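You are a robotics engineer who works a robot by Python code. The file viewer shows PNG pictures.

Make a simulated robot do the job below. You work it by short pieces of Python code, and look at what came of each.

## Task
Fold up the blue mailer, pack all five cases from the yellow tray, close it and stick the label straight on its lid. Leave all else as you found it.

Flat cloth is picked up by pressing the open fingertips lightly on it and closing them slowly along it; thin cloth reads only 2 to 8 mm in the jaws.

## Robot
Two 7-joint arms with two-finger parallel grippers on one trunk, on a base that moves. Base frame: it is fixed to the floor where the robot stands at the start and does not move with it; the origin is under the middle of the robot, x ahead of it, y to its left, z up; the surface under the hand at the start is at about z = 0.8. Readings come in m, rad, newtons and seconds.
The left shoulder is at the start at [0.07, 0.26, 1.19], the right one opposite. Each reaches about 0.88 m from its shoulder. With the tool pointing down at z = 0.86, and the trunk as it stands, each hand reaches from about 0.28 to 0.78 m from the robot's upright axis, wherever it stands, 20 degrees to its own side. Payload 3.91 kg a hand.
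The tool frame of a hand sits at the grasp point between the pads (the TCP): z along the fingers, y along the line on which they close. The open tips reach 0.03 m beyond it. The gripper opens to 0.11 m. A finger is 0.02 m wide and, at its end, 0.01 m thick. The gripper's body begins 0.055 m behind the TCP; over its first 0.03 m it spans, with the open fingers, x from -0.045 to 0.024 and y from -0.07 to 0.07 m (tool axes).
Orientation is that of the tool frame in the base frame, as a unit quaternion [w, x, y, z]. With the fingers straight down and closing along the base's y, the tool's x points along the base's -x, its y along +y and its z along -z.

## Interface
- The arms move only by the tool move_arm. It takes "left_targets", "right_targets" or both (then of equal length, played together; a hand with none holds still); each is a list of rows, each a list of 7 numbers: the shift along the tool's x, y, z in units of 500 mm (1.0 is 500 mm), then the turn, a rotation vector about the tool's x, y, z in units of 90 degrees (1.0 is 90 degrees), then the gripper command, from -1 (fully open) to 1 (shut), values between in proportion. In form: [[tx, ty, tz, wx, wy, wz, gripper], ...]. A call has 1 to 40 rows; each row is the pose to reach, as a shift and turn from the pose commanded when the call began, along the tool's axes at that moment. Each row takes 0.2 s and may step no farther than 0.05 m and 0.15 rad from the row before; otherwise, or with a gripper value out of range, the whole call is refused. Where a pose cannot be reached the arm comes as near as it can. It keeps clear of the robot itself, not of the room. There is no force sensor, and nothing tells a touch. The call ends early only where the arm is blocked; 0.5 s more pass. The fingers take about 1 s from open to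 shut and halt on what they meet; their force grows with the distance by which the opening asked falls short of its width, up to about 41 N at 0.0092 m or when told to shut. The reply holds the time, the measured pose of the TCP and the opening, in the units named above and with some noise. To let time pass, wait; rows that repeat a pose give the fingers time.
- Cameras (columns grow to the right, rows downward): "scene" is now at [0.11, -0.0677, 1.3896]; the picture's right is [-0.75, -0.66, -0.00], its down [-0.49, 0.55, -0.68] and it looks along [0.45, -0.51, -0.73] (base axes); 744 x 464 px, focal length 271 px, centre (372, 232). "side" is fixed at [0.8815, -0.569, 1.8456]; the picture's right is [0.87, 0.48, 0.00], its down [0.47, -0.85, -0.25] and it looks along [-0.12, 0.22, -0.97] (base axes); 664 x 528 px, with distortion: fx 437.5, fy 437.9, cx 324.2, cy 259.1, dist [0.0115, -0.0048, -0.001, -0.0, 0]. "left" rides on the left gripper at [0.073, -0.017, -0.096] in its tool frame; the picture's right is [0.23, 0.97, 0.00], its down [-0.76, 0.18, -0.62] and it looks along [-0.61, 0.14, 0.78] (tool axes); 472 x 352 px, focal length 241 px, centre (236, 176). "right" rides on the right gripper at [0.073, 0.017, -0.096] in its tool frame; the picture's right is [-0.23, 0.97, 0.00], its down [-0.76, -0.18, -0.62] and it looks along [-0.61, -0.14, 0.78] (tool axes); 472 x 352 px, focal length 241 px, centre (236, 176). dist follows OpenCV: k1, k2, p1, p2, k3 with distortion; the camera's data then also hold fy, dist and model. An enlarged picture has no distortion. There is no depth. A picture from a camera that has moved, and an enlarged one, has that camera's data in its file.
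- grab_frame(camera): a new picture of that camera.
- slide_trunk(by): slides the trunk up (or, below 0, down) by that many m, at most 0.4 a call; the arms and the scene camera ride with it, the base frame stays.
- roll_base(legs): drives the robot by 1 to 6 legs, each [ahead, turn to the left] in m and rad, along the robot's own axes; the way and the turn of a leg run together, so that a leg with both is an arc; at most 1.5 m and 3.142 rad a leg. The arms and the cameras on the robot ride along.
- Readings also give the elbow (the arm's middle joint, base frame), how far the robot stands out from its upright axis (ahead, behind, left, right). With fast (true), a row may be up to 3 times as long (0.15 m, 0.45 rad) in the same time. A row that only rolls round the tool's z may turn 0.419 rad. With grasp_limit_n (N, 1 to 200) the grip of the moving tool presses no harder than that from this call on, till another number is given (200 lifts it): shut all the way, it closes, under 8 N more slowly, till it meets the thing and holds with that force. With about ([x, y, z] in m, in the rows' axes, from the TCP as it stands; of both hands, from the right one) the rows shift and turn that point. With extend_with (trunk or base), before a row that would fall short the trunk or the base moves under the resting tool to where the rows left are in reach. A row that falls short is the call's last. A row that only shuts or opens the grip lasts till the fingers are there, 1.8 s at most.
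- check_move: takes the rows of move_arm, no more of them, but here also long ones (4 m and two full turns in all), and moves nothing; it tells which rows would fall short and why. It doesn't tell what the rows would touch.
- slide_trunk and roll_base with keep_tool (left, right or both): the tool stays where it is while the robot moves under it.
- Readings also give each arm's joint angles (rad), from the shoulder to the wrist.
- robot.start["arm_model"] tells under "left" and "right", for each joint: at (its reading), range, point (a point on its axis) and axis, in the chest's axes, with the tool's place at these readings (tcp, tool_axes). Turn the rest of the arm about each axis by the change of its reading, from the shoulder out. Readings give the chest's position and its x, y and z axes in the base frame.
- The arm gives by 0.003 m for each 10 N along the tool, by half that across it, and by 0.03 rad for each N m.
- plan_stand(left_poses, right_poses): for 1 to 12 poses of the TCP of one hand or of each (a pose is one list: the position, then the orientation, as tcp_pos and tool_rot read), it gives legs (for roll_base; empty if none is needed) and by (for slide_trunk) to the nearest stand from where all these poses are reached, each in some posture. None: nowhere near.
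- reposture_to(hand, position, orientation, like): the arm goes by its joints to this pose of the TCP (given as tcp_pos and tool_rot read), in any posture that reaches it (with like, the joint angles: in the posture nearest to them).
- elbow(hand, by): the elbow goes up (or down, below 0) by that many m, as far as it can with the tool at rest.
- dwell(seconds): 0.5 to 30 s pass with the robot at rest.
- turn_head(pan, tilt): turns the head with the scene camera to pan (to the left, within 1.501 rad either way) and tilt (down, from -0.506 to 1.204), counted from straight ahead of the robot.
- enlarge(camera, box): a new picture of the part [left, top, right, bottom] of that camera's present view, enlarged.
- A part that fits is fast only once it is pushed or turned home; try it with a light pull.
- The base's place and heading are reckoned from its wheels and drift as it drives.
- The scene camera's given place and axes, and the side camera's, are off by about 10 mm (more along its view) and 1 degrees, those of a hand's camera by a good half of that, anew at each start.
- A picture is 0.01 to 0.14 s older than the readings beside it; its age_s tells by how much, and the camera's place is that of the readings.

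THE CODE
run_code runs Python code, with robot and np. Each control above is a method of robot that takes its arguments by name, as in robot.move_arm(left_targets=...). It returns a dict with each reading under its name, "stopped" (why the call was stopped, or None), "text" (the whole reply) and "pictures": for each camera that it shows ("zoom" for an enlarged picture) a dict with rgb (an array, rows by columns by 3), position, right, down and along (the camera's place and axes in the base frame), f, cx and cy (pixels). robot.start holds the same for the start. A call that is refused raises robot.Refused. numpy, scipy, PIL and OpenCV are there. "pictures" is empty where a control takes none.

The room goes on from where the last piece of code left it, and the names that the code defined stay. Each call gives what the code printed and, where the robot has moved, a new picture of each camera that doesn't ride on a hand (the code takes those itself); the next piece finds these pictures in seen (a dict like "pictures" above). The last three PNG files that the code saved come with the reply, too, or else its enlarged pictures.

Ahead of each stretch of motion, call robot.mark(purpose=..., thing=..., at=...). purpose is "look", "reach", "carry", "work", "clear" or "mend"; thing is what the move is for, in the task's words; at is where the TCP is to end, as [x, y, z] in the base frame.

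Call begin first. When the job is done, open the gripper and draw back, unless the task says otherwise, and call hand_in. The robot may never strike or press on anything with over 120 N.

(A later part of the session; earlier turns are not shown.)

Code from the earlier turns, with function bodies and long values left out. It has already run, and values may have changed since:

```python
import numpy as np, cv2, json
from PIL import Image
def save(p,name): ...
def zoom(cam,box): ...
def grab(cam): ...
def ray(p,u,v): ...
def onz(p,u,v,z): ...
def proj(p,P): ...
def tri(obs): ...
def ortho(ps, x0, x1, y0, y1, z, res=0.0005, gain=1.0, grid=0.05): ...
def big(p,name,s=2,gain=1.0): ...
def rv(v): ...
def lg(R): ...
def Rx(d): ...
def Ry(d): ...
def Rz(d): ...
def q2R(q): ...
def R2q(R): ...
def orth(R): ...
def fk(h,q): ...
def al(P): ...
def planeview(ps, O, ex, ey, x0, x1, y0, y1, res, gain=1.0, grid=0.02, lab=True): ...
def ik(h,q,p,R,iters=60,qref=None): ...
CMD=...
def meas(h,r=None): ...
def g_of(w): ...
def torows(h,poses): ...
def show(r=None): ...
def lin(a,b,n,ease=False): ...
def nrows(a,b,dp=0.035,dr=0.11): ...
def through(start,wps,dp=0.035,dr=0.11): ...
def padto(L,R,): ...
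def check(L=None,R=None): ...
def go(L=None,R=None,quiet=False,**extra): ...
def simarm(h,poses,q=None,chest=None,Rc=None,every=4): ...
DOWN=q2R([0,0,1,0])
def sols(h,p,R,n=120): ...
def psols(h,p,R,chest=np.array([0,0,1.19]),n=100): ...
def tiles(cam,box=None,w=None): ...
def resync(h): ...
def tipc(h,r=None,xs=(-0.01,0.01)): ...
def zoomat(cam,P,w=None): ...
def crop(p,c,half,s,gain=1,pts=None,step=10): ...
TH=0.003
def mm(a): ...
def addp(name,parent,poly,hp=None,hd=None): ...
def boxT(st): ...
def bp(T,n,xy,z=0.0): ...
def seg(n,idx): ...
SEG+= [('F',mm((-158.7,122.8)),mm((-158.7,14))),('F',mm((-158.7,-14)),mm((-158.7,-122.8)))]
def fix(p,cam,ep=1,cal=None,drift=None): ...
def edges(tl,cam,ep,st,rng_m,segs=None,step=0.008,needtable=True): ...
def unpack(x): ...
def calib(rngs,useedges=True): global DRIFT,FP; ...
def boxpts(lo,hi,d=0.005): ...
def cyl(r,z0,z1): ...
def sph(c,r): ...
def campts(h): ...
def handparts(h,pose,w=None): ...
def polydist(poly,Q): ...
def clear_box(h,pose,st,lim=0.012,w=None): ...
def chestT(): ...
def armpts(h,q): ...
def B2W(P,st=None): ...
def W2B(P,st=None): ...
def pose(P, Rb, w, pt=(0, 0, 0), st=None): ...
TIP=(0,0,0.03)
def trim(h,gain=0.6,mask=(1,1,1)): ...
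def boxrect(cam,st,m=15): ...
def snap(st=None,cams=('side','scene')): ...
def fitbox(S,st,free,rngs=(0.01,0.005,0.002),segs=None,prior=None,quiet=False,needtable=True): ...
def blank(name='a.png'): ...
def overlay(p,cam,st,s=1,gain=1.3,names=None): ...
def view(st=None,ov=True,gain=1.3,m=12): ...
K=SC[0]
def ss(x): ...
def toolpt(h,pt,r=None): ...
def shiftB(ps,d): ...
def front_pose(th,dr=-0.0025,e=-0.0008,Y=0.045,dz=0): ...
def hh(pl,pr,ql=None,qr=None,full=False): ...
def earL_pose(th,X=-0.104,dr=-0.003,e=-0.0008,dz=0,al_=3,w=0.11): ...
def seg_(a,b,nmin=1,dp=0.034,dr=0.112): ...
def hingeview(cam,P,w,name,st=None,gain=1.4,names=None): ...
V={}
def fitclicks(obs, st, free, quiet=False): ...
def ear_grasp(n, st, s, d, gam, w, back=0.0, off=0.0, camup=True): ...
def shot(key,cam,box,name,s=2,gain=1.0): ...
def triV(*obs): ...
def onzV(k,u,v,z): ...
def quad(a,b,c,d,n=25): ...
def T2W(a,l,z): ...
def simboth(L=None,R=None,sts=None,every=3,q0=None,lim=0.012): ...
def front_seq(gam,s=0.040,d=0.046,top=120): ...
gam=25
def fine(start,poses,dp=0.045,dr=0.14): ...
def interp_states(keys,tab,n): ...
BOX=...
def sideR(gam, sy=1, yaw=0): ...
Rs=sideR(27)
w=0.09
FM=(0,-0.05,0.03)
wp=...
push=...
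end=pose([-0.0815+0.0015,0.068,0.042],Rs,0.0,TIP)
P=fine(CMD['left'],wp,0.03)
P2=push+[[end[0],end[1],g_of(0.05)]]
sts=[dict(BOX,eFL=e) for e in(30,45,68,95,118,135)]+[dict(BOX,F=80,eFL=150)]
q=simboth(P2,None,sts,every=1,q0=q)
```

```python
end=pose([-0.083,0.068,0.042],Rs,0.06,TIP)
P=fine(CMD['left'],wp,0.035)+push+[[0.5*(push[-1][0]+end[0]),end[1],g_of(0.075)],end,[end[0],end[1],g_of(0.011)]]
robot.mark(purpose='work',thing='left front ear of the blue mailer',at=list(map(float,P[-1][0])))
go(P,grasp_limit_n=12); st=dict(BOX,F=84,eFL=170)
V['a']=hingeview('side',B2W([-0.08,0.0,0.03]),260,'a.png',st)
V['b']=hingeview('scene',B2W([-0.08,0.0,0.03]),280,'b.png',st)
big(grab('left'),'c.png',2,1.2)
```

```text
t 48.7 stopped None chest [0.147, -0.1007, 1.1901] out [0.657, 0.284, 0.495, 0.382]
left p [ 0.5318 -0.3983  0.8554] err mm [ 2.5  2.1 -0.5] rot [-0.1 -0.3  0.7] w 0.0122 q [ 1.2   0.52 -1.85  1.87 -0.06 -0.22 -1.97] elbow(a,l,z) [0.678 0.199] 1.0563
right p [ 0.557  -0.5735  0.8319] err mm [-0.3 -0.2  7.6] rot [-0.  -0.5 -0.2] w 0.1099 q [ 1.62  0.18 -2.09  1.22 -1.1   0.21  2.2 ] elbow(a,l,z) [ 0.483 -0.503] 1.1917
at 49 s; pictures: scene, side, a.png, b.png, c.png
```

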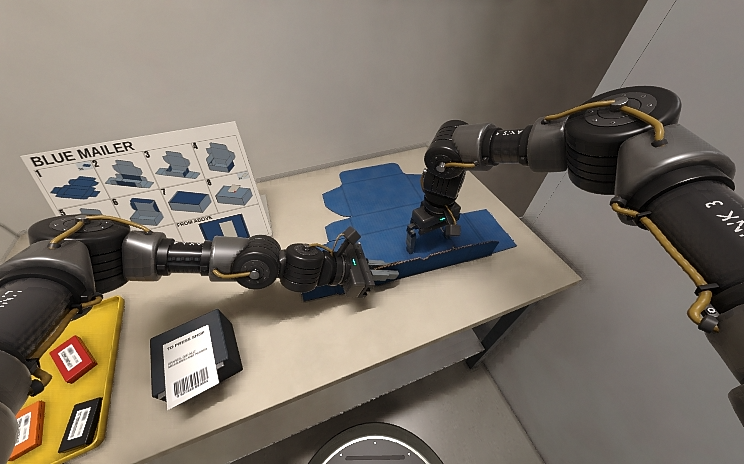

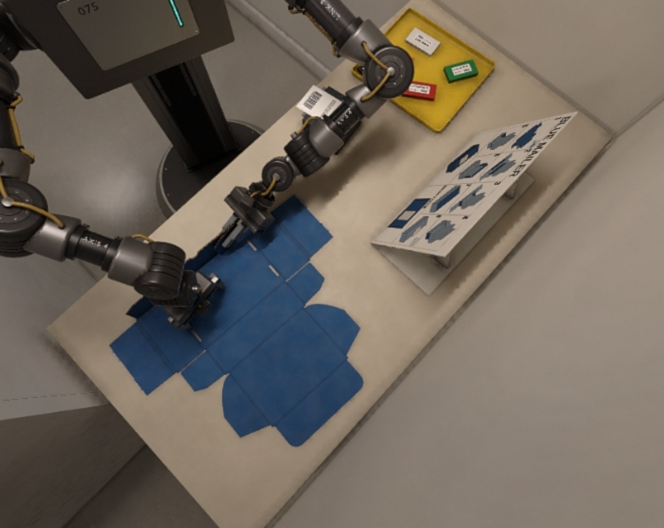

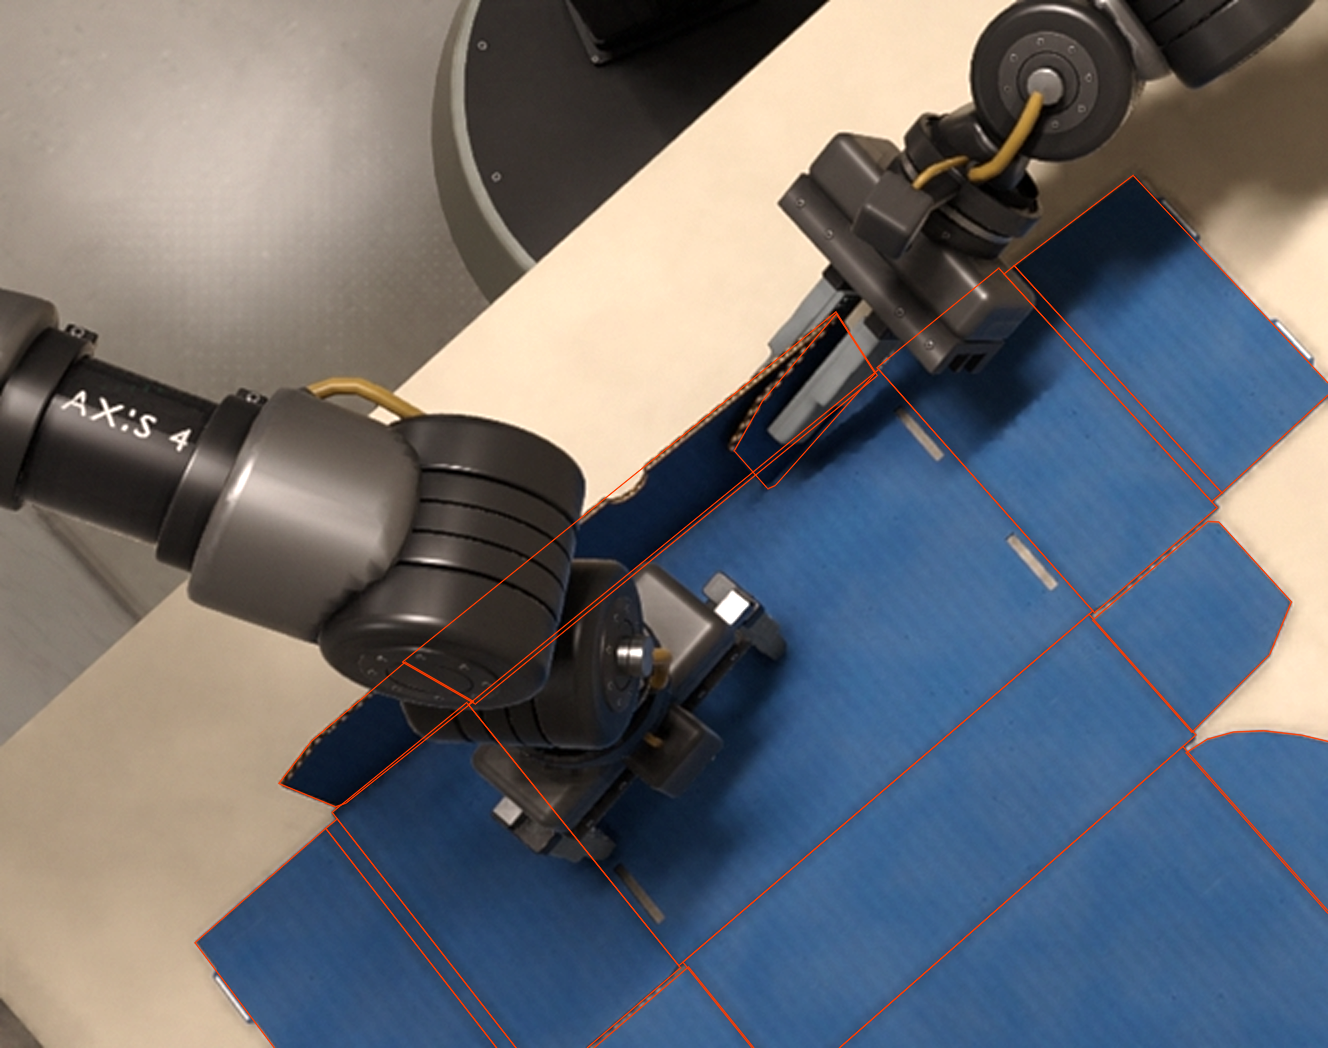

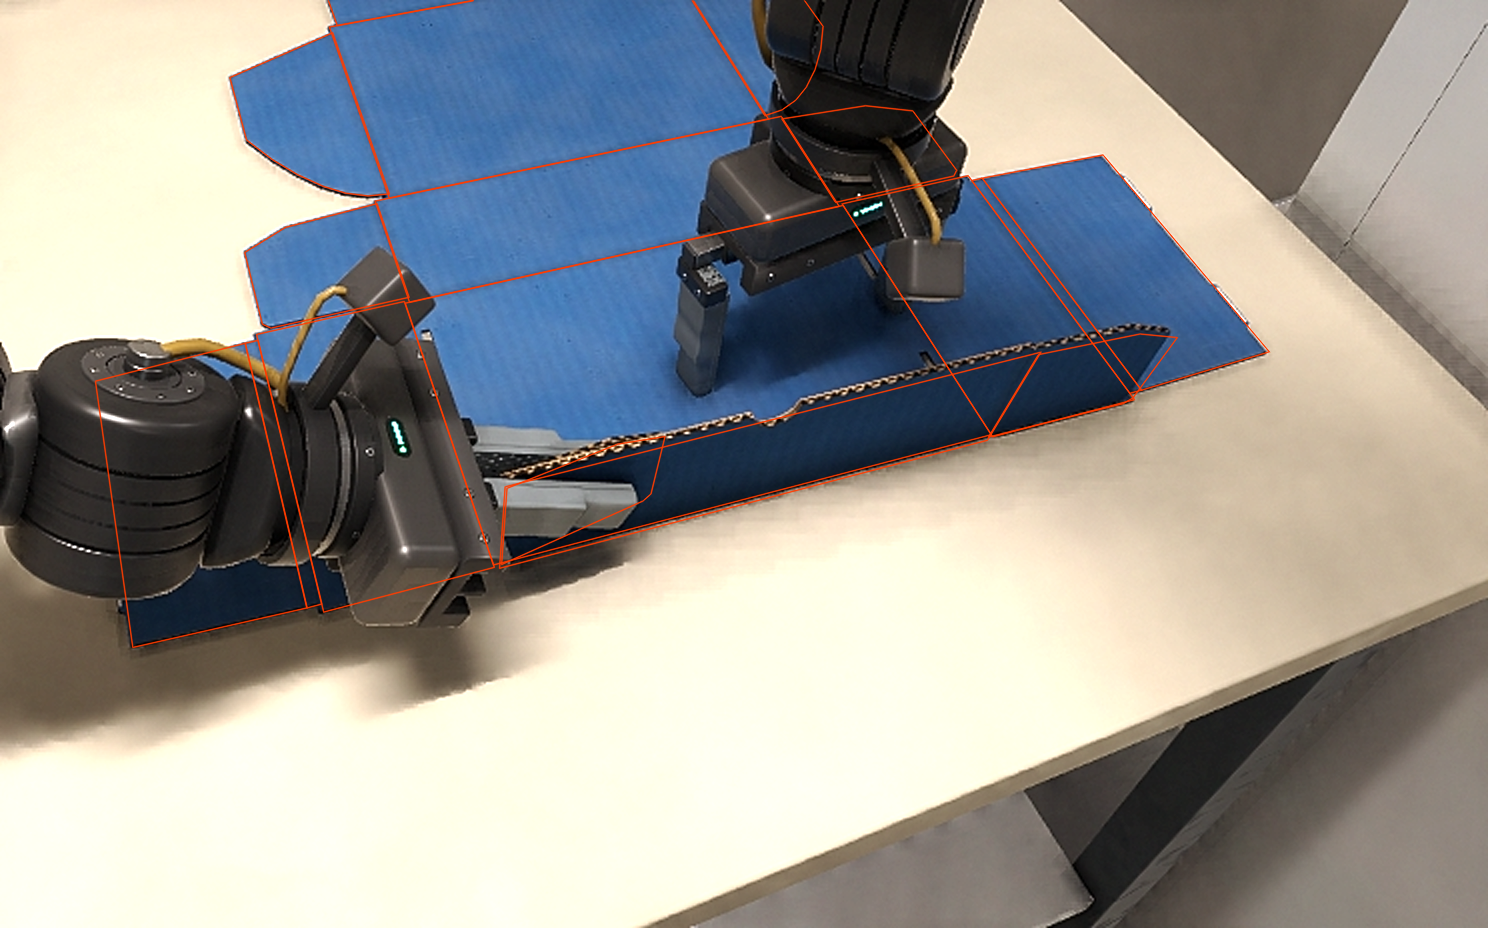

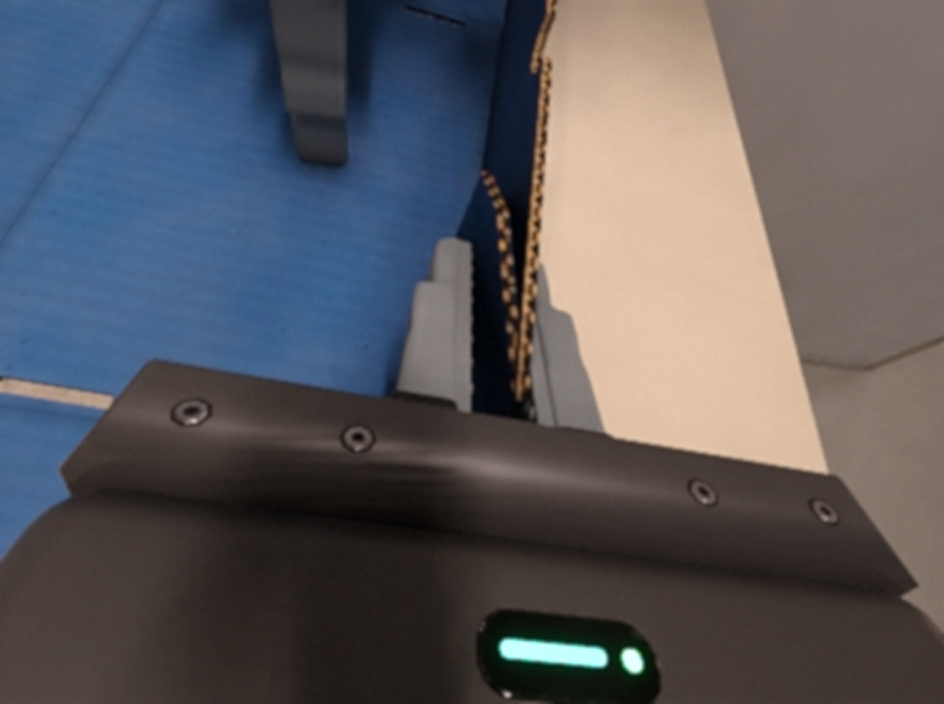

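```python
dW=T2W(-0.085,0.015,0); BN=dict(BOX,x=BOX['x']+dW[0],y=BOX['y']+dW[1])
l0=[CMD['left'][0],CMD['left'][1],1.0]; l1=[l0[0]+dW,l0[1],1.0]
r0=[CMD['right'][0]+[0,0,0.012],CMD['right'][1],-1.0]; r1=[r0[0]+dW,r0[1],-1.0]; r2=[r1[0]-[0,0,0.012],r1[1],-1.0]
PL=[l0,l0]+lin(l0,l1,7,True)+[l1]; PR=lin(CMD['right'],r0,2)+lin(r0,r1,7,True)+[r2]
q=simboth(PL,PR,None,every=4)
robot.mark(purpose='carry',thing='blue mailer',at=list(map(float,l1[0])))
go(PL,PR,grasp_limit_n=15)
FLAT=[s for s in SEG if s[0] not in('F','eFL','eFR')]
S=snap(BN); BOX=fitbox(S,dict(BN,F=85,eFL=175),['x','y','yaw'],(0.012,0.005,0.002),segs=FLAT); print(BN); view()
```

```text
0  hh 0.076  l q[ 1.2  0.5 -1.9  1.9 -0.1 -0.2 -2. ] r q[ 1.6  0.2 -2.1  1.2 -1.1  0.2  2.2]
4  hh 0.076  l q[ 1.2  0.5 -1.9  2.  -0.  -0.3 -2. ] r q[ 1.6  0.3 -2.1  1.4 -1.1  0.1  2.3]
8  hh 0.076  l q[ 1.1  0.5 -1.9  2.1  0.  -0.5 -2.1] ENV 0.057 r q[ 1.6  0.3 -2.   1.7 -1.1  0.   2.4]
9  hh 0.075  l q[ 1.1  0.5 -1.9  2.1  0.  -0.5 -2.1] ENV 0.057 r q[ 1.6  0.3 -2.   1.7 -1.1  0.   2.4]
t 51.0 stopped None chest [0.1465, -0.1011, 1.1917] out [0.568, 0.284, 0.494, 0.435]
left p [ 0.4534 -0.365   0.8552] err mm [ 2.6 -0.4 -0.7] rot [ 0.1 -0.5  0.3] w 0.0099 q [ 1.1   0.52 -1.88  2.09  0.01 -0.47 -2.07] elbow(a,l,z) [0.667 0.201] 1.0279
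right p [ 0.4789 -0.5369  0.8335] err mm [0.2 0.6 9.2] rot [-0.  -0.3  0.1] w 0.11 q [ 1.63  0.34 -2.04  1.66 -1.12  0.01  2.43] elbow(a,l,z) [ 0.452 -0.554] 1.1975
n {'tuck': 66, 'eBL': 24, 'wL': 38, 'iL': 26, 'eBR': 12, 'wR': 29, 'iR': 52} med mm 0.14 {'x': 0.4933, 'y': -0.4828, 'yaw': -21.7212}
{'x': np.float64(0.4978303667450924), 'y': np.float64(-0.48141643321479644), 'z': np.float64(0.8017829797236631), 'yaw': -19.283782054125492, 'eFL': 18.118681970344777, 'F': 59.96950841550934, 'eFR': -0.7399257795148276}
at 51 s; pictures: scene, side, a.png, b.png
```

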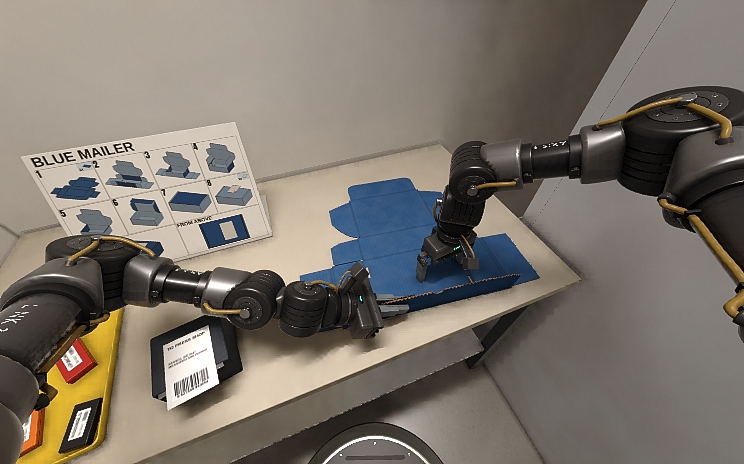

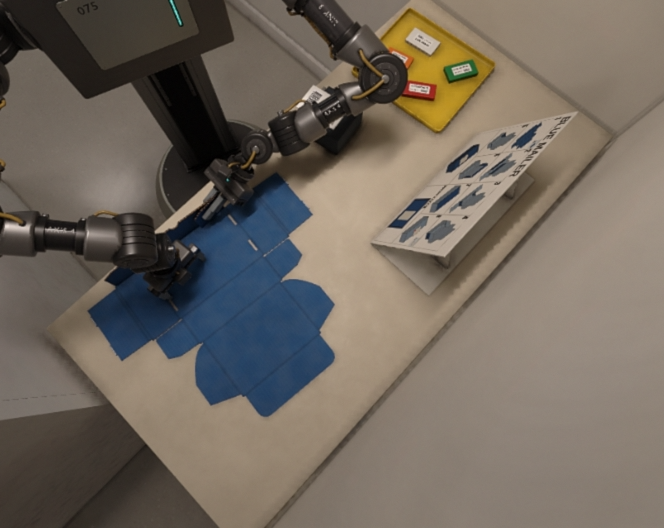

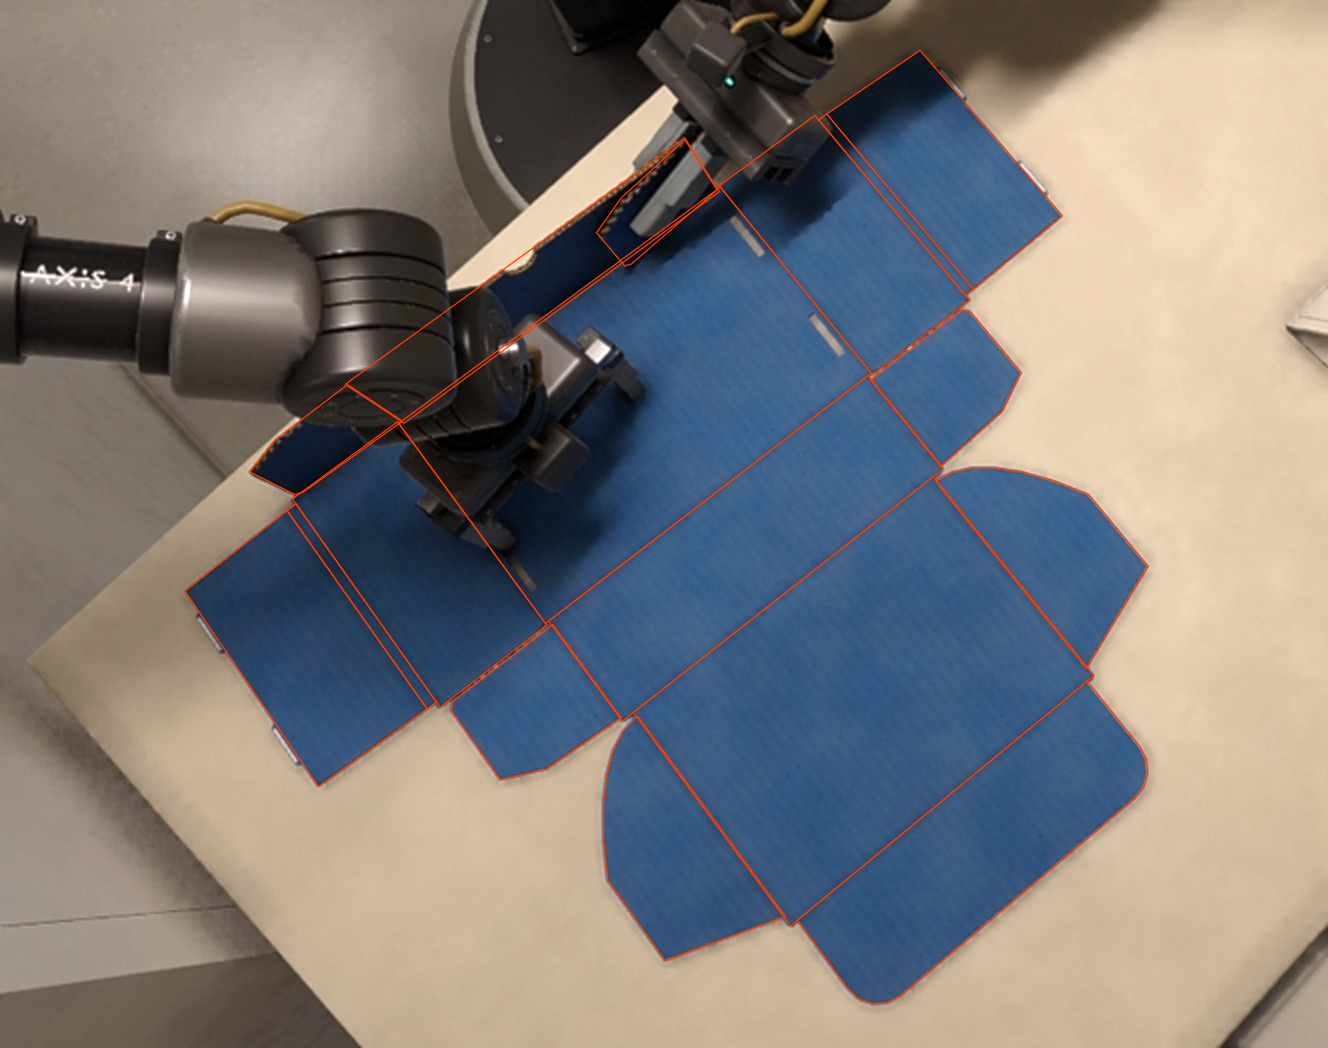

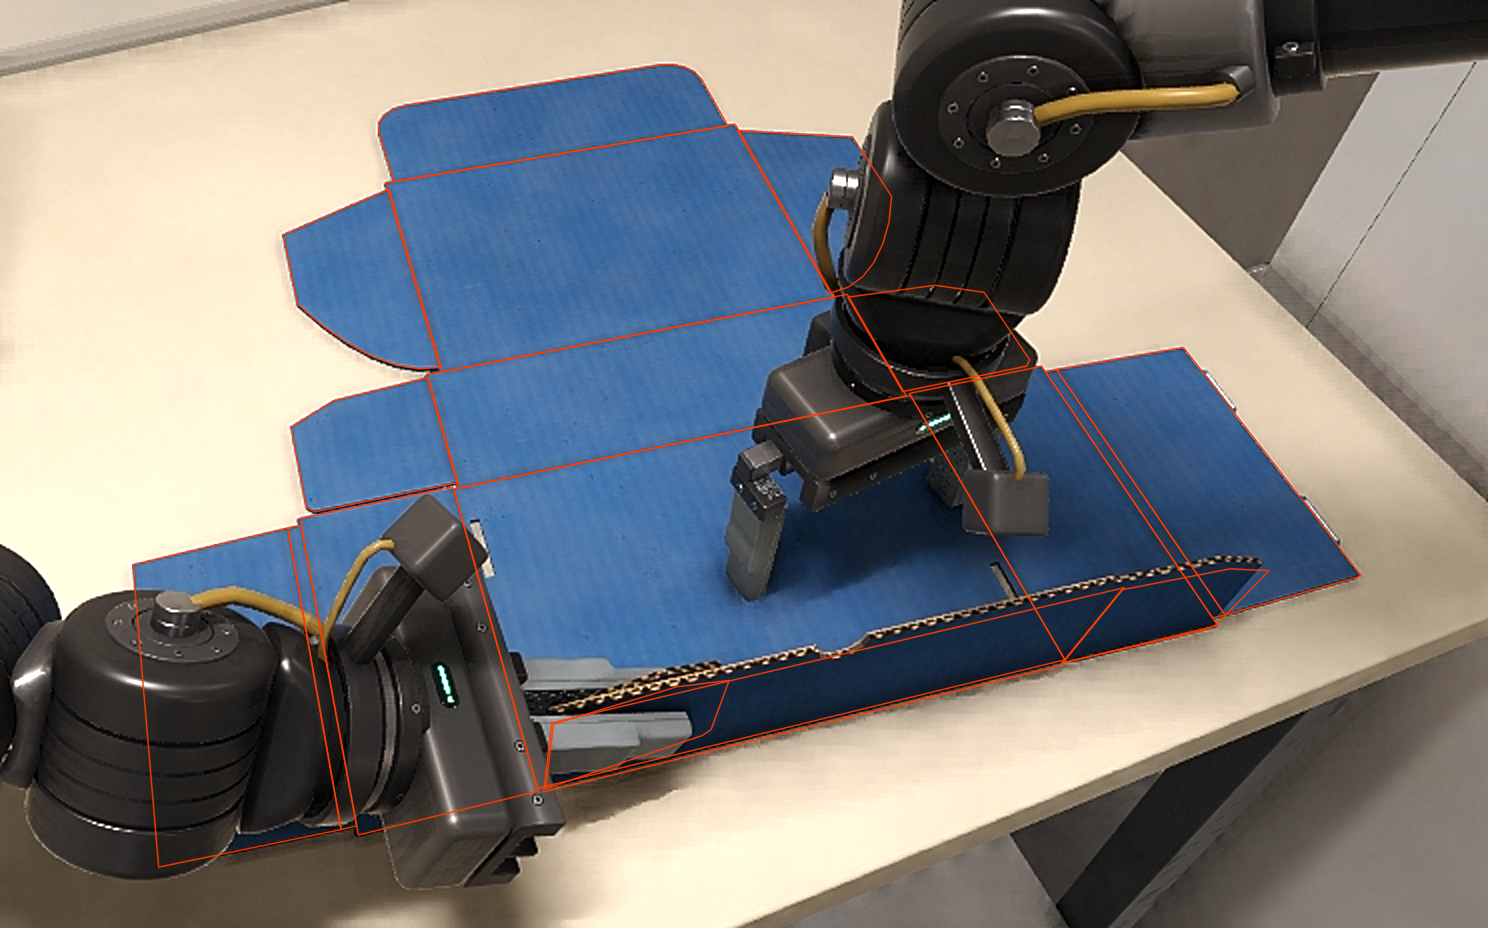

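```python
def earB_pose(th,X=0.106,dr=-0.003,e=-0.0008,dz=0,al_=3,w=0.11):
    a=np.radians(th); r=0.077*K+dr
    P=np.array([X,0.1222*K+r*np.cos(a)-e*np.sin(a),TH/2+r*np.sin(a)+e*np.cos(a)+dz])
    return pose(P,Rx(-al_)@Rz(180)@DOWN,w,(0,-w/2,0.03))
def bez(start,ctrl,end,n,rot0=0.0,rot1=1.0,g0=0.0,g1=0.5):
    # position along a Bezier curve, rotation and grip blended over parts of it
    from scipy.special import comb
    C=np.array([start[0]]+list(ctrl)+[end[0]]); m=len(C)-1; tt=np.linspace(0,1,400)
    B=np.array([comb(m,i)*tt**i*(1-tt)**(m-i) for i in range(m+1)]).T@C; d=np.r_[0,np.cumsum(np.linalg.norm(np.diff(B,axis=0),axis=1))]; d/=d[-1]
    w=lg(start[1].T@end[1]); out=[]
    for i in range(1,n+1):
        u=i/n; s=0.5*u+0.5*ss(u); ur=np.clip((u-rot0)/(rot1-rot0),0,1); ur=0.7*ur+0.3*ss(ur); ug=np.clip((u-g0)/(g1-g0),0,1)
        out.append([np.array([np.interp(s,d,B[:,k]) for k in range(3)]),start[1]@rv(w*ur),start[2]+(end[2]-start[2])*ug])
    return out
c0=CMD['left']; o0=[c0[0],c0[1],g_of(0.08)]
o1=shiftB([c0[0],c0[1],g_of(0.10)],[-0.005,0.085,0.035])
f1=earB_pose(0,dr=0.008,dz=0.014); f2=earB_pose(0,dr=0.004,dz=-0.0012)
PL=[o0]+lin(o0,o1,3)+bez(o1,[B2W([-0.05,0.25,0.13]),B2W([0.09,0.2,0.12])],f1,16)+lin(f1,f2,2)
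st=dict(BOX,F=60,eFL=88)
q=simboth(PL,None,[st],every=2,lim=0.025)
ths=[0,25,50,70]
q=simboth([earB_pose(t) for t in ths],None,[dict(st,eBL=t) for t in ths],q0=q,every=1)
check(PL+[earB_pose(t) for t in ths]); blank()
```

```text
0  hh 0.057  l q[ 1.1  0.5 -1.9  2.1  0.  -0.5 -2.1] ENV 0.057 {'f+:F': 1.8, 'f+:eFL': 5.1, 'f-:eFL': -1.5, 'body:F': 21.8, 'body:eFL': 11.0}
2  hh 0.111  l q[ 1.1  0.7 -1.9  2.2  0.  -0.4 -2.1] ENV 0.048 {'f+:F': 10.5, 'f+:eFL': 12.7, 'f-:eFL': -1.5}
4  hh 0.148  l q[ 1.2  0.8 -1.9  2.3 -0.  -0.5 -2. ] {}
6  hh 0.171  l q[ 1.3  0.8 -1.9  2.4 -0.2 -0.6 -1.7] {}
8  hh 0.161  l q[ 1.5  0.7 -2.   2.4 -0.4 -0.6 -1.2] {}
10  hh 0.141  l q[ 1.7  0.6 -2.   2.3 -0.6 -0.6 -0.8] {}
12  hh 0.121  l q[ 1.7  0.5 -2.1  2.1 -0.7 -0.4 -0.5] {}
14  hh 0.115  l q[ 1.8  0.4 -2.1  1.9 -0.8 -0.2 -0.2] {}
16  hh 0.112  l q[ 1.7  0.2 -2.1  1.7 -0.9 -0.  -0.1] {}
18  hh 0.111  l q[ 1.7  0.1 -2.1  1.4 -1.   0.1 -0. ] {'f-:eBL': 20.8, 'f-:oL': 24.5, 'f-:table': 19.1}
20  hh 0.108  l q[ 1.6  0.1 -2.1  1.3 -1.   0.2 -0. ] {'f+:base': 17.6, 'f+:B': 9.9, 'f+:table': 12.9, 'f-:eBL': 7.3, 'f-:oL': 14.0, 'f-:sL': 17.8, 'f-:iL': 17.8, 'f-:table': 6.6}
21  hh 0.106  l q[ 1.6  0.  -2.1  1.3 -1.   0.2 -0. ] {'f+:base': 14.7, 'f+:B': 2.3, 'f+:table': 5.3, 'f-:eBL': 4.0, 'f-:oL': 13.2, 'f-:sL': 17.3, 'f-:iL': 17.4, 'f-:table': -1.0}
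0  hh 0.099  l q[ 1.6  0.  -2.1  1.3 -1.   0.2 -0. ] {'f+:B': 3.5, 'f+:table': 6.5, 'f-:eBL': -0.7, 'f-:table': 0.2}
1  hh 0.095  l q[ 1.7  0.  -2.1  1.3 -1.1  0.2 -0. ] {'f-:eBL': -0.7}
2  hh 0.082  l q[ 1.7 -0.  -2.1  1.3 -1.1  0.3 -0. ] {'f-:eBL': -0.8}
3  hh 0.066  l q[ 1.7 -0.1 -2.1  1.2 -1.1  0.3 -0. ] {'f-:eBL': -1.4}
every row is in reach
at 51 s; pictures: scene, side, a.png
```

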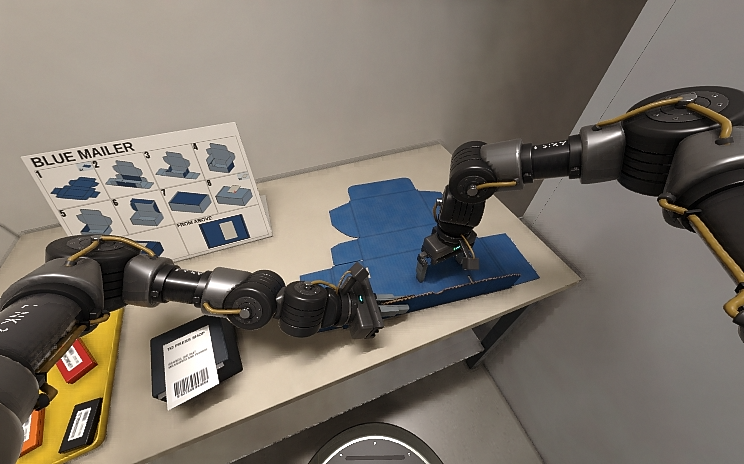

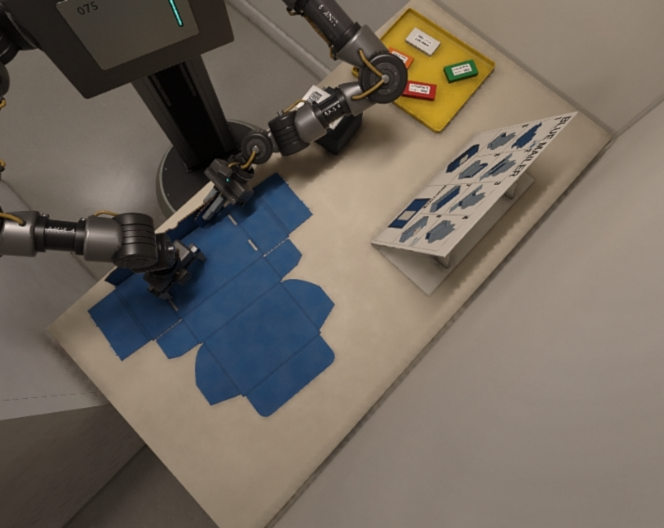

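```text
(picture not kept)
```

```python
robot.mark(purpose='reach',thing='left back ear of the blue mailer',at=list(map(float,f2[0])))
go(fine(CMD['left'],PL),grasp_limit_n=200)
S=snap(cams=('side','scene')); BOX=fitbox(S,dict(BOX,F=60,eFL=85),['x','y','yaw'],(0.004,0.002),segs=FLAT)
P=toolpt('left',(0,-0.055,0.03)); print('pad edge',W2B(P)*1e3)
V['a']=hingeview('side',B2W([-0.08,0.0,0.03]),260,'a.png')
V['b']=hingeview('scene',B2W([-0.08,0.0,0.03]),280,'b.png')
z=zoomat('left',P,130); Image.fromarray(overlay(z,'left',BOX,3,1.2)).save('c.png')
```

```text
t 56.6 stopped None chest [0.1465, -0.1012, 1.1913] out [0.664, 0.284, 0.332, 0.435]
left p [ 0.649  -0.3819  0.833 ] err mm [1.6 0.6 0.4] rot [ 0.1 -0.  -0.3] w 0.108 q [ 1.63  0.05 -2.09  1.31 -1.03  0.19 -0.04] elbow(a,l,z) [0.678 0.014] 1.1997
right p [ 0.4789 -0.5369  0.8335] err mm [0.2 0.6 9.2] rot [-0.  -0.3  0.1] w 0.11 q [ 1.63  0.34 -2.04  1.66 -1.12  0.01  2.43] elbow(a,l,z) [ 0.449 -0.552] 1.1999
n {'tuck': 56, 'eBL': 5, 'wL': 19, 'iL': 29, 'eBR': 12, 'wR': 28, 'iR': 52} med mm 0.15 {'x': 0.4933, 'y': -0.4828, 'yaw': -21.7423}
pad edge [107.5164 204.8053  -0.0482]
at 57 s; pictures: scene, side, a.png, b.png, c.png
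```

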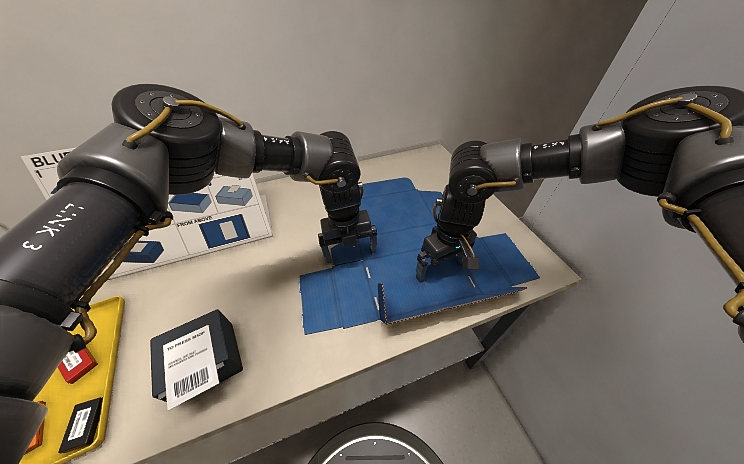

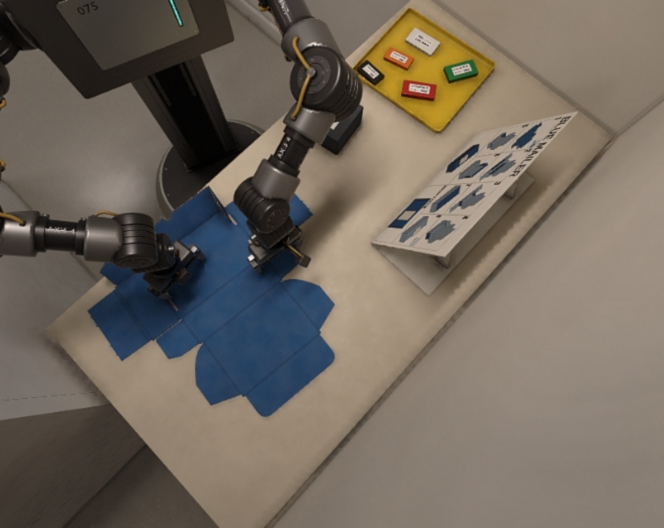

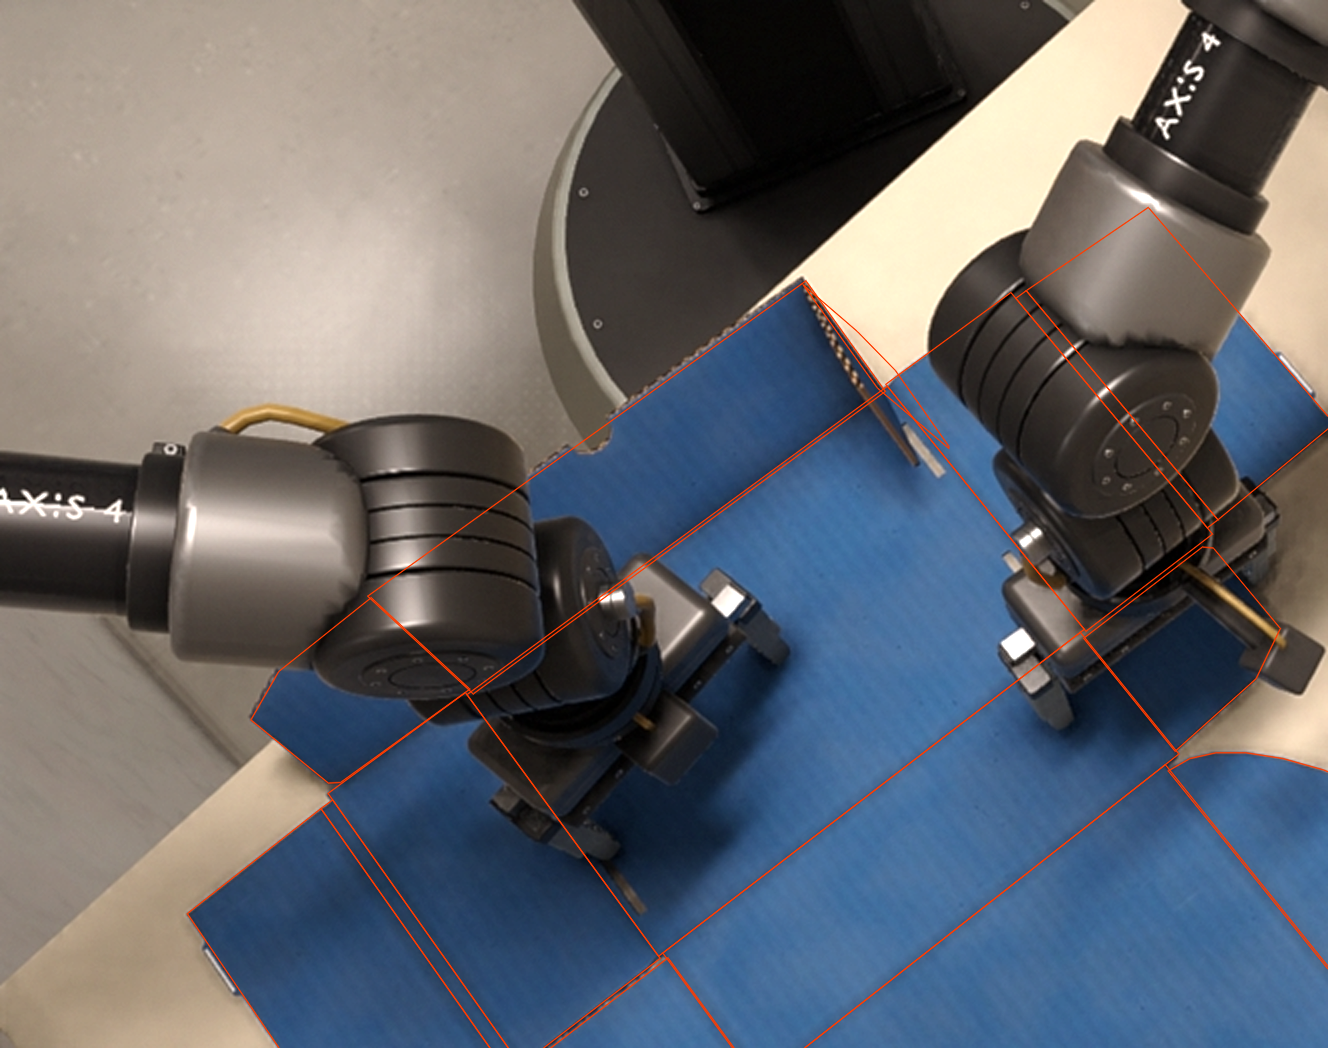

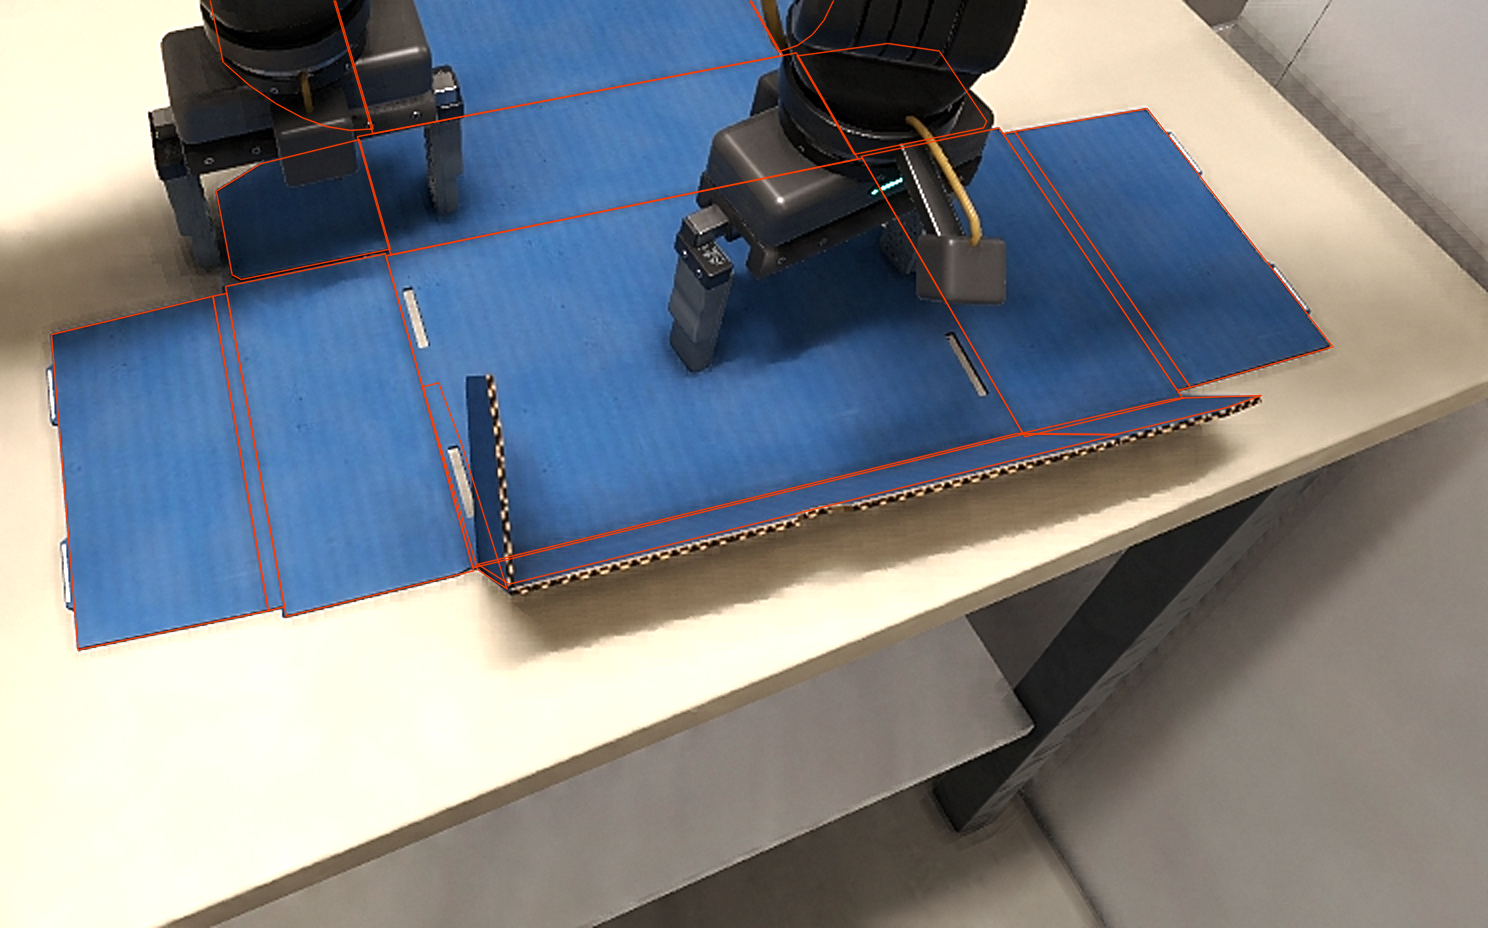

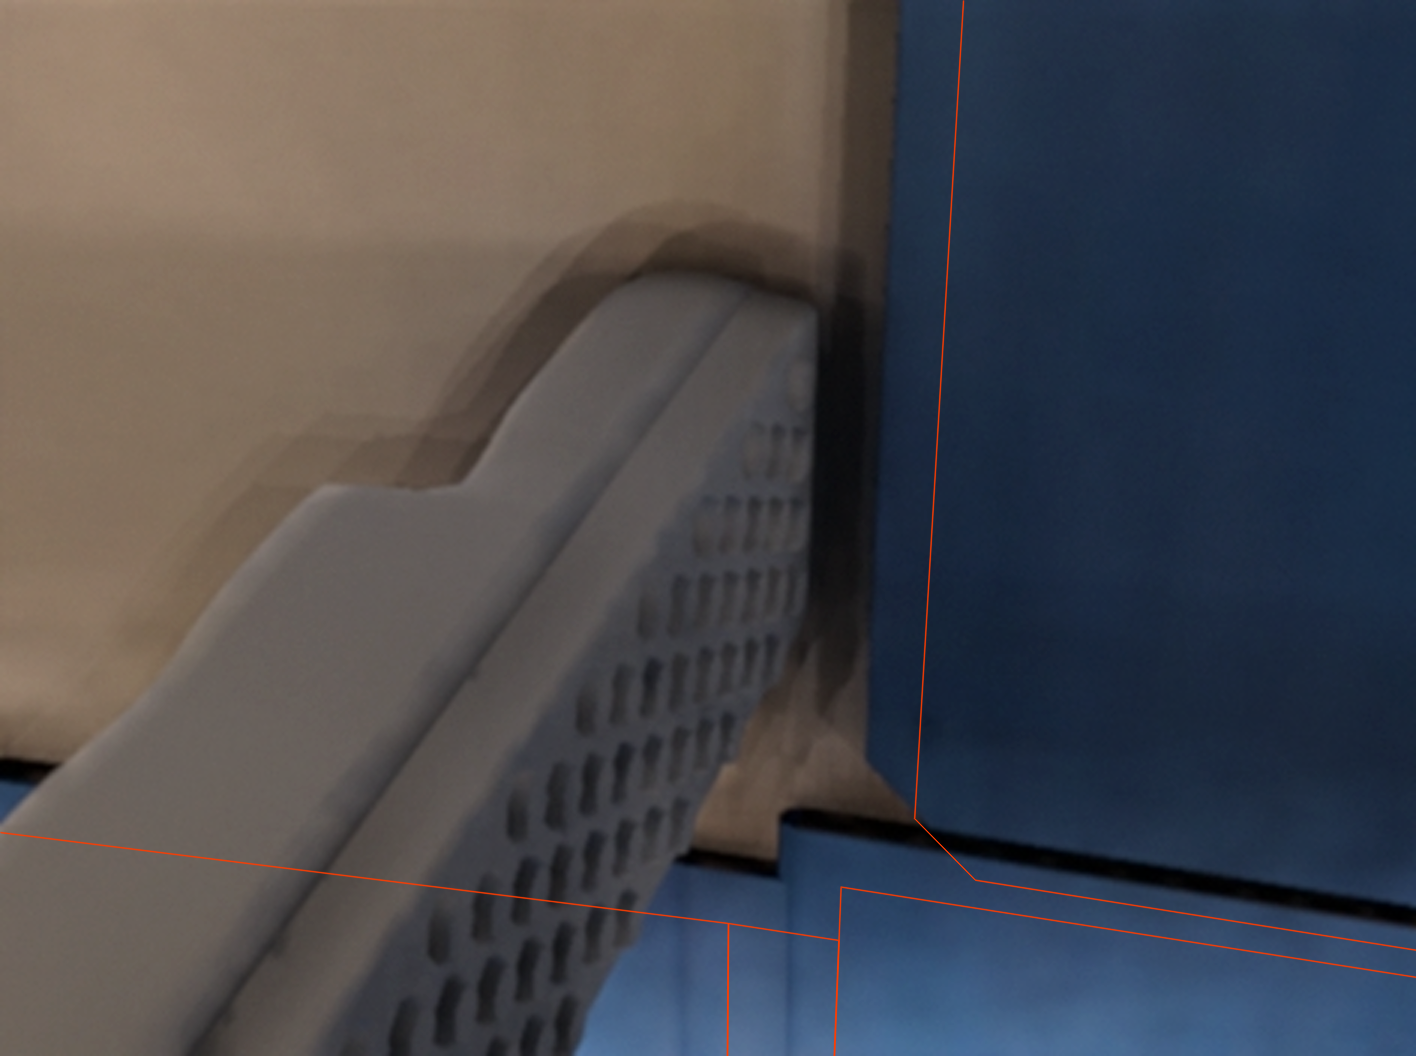

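```python
BOX=fitclicks([('a','F',(-158.7,122.8),1,(802,283)),('a','eFL',(-88.5,199.2),0,(912,458)),('b','eFL',(-141.3,199.2),0,(490,378))],dict(BOX,eFL=100),['F','eFL'])
z=zoomat('left',P,130); q=fix(z,'left'); print(proj(q,tipc('left'))*3,z['age_s'],z['position'],q['position'])
p,R=meas('left'); print(R.T@(z['position']-p), R.T@np.array([z['right'],z['down'],z['along']]).T)
S={'left':tiles('left',[0,0,472,280])}
st=fitbox(S,BOX,['x','y','z','yaw'],(0.008,0.004,0.002),segs=FLAT); print(W2B([st['x'],st['y'],st['z']])*1e3)
Image.fromarray(overlay(grab('left'),'left',BOX,3,1.2)).save('a.png')
z=zoomat('scene',P); q=fix(z,'scene'); im=overlay(z,'scene',BOX,2,2.0)
for u in proj(q,tipc('left')): cv2.drawMarker(im,(int(u[0]*2),int(u[1]*2)),(0,255,0),0,9,1)
Image.fromarray(im).save('b.png')
```

```text
{'F': 57.1, 'eFL': 98.5} res mm [ 0.2 -3.   1.7  1.1  0.4  0.9]
[[ 855.0934  652.743 ]
 [ 870.3027  334.0784]
 [2556.2571  999.7039]
 [2701.0716  739.4368]] 0.05 [ 0.7257 -0.3872  0.9279] [ 0.7297 -0.3828  0.9377]
[ 0.0731 -0.019  -0.096 ] [[ 0.2284 -0.7613 -0.6067]
 [ 0.9736  0.1787  0.1421]
 [ 0.0003 -0.6232  0.7821]]
n {'eBL': 8, 'iL': 6} med mm 0.05 {'x': 0.4969, 'y': -0.4808, 'z': 0.8008, 'yaw': -21.7623}
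[2.6255 3.1686 0.4957]
at 57 s; pictures: a.png, b.png
```

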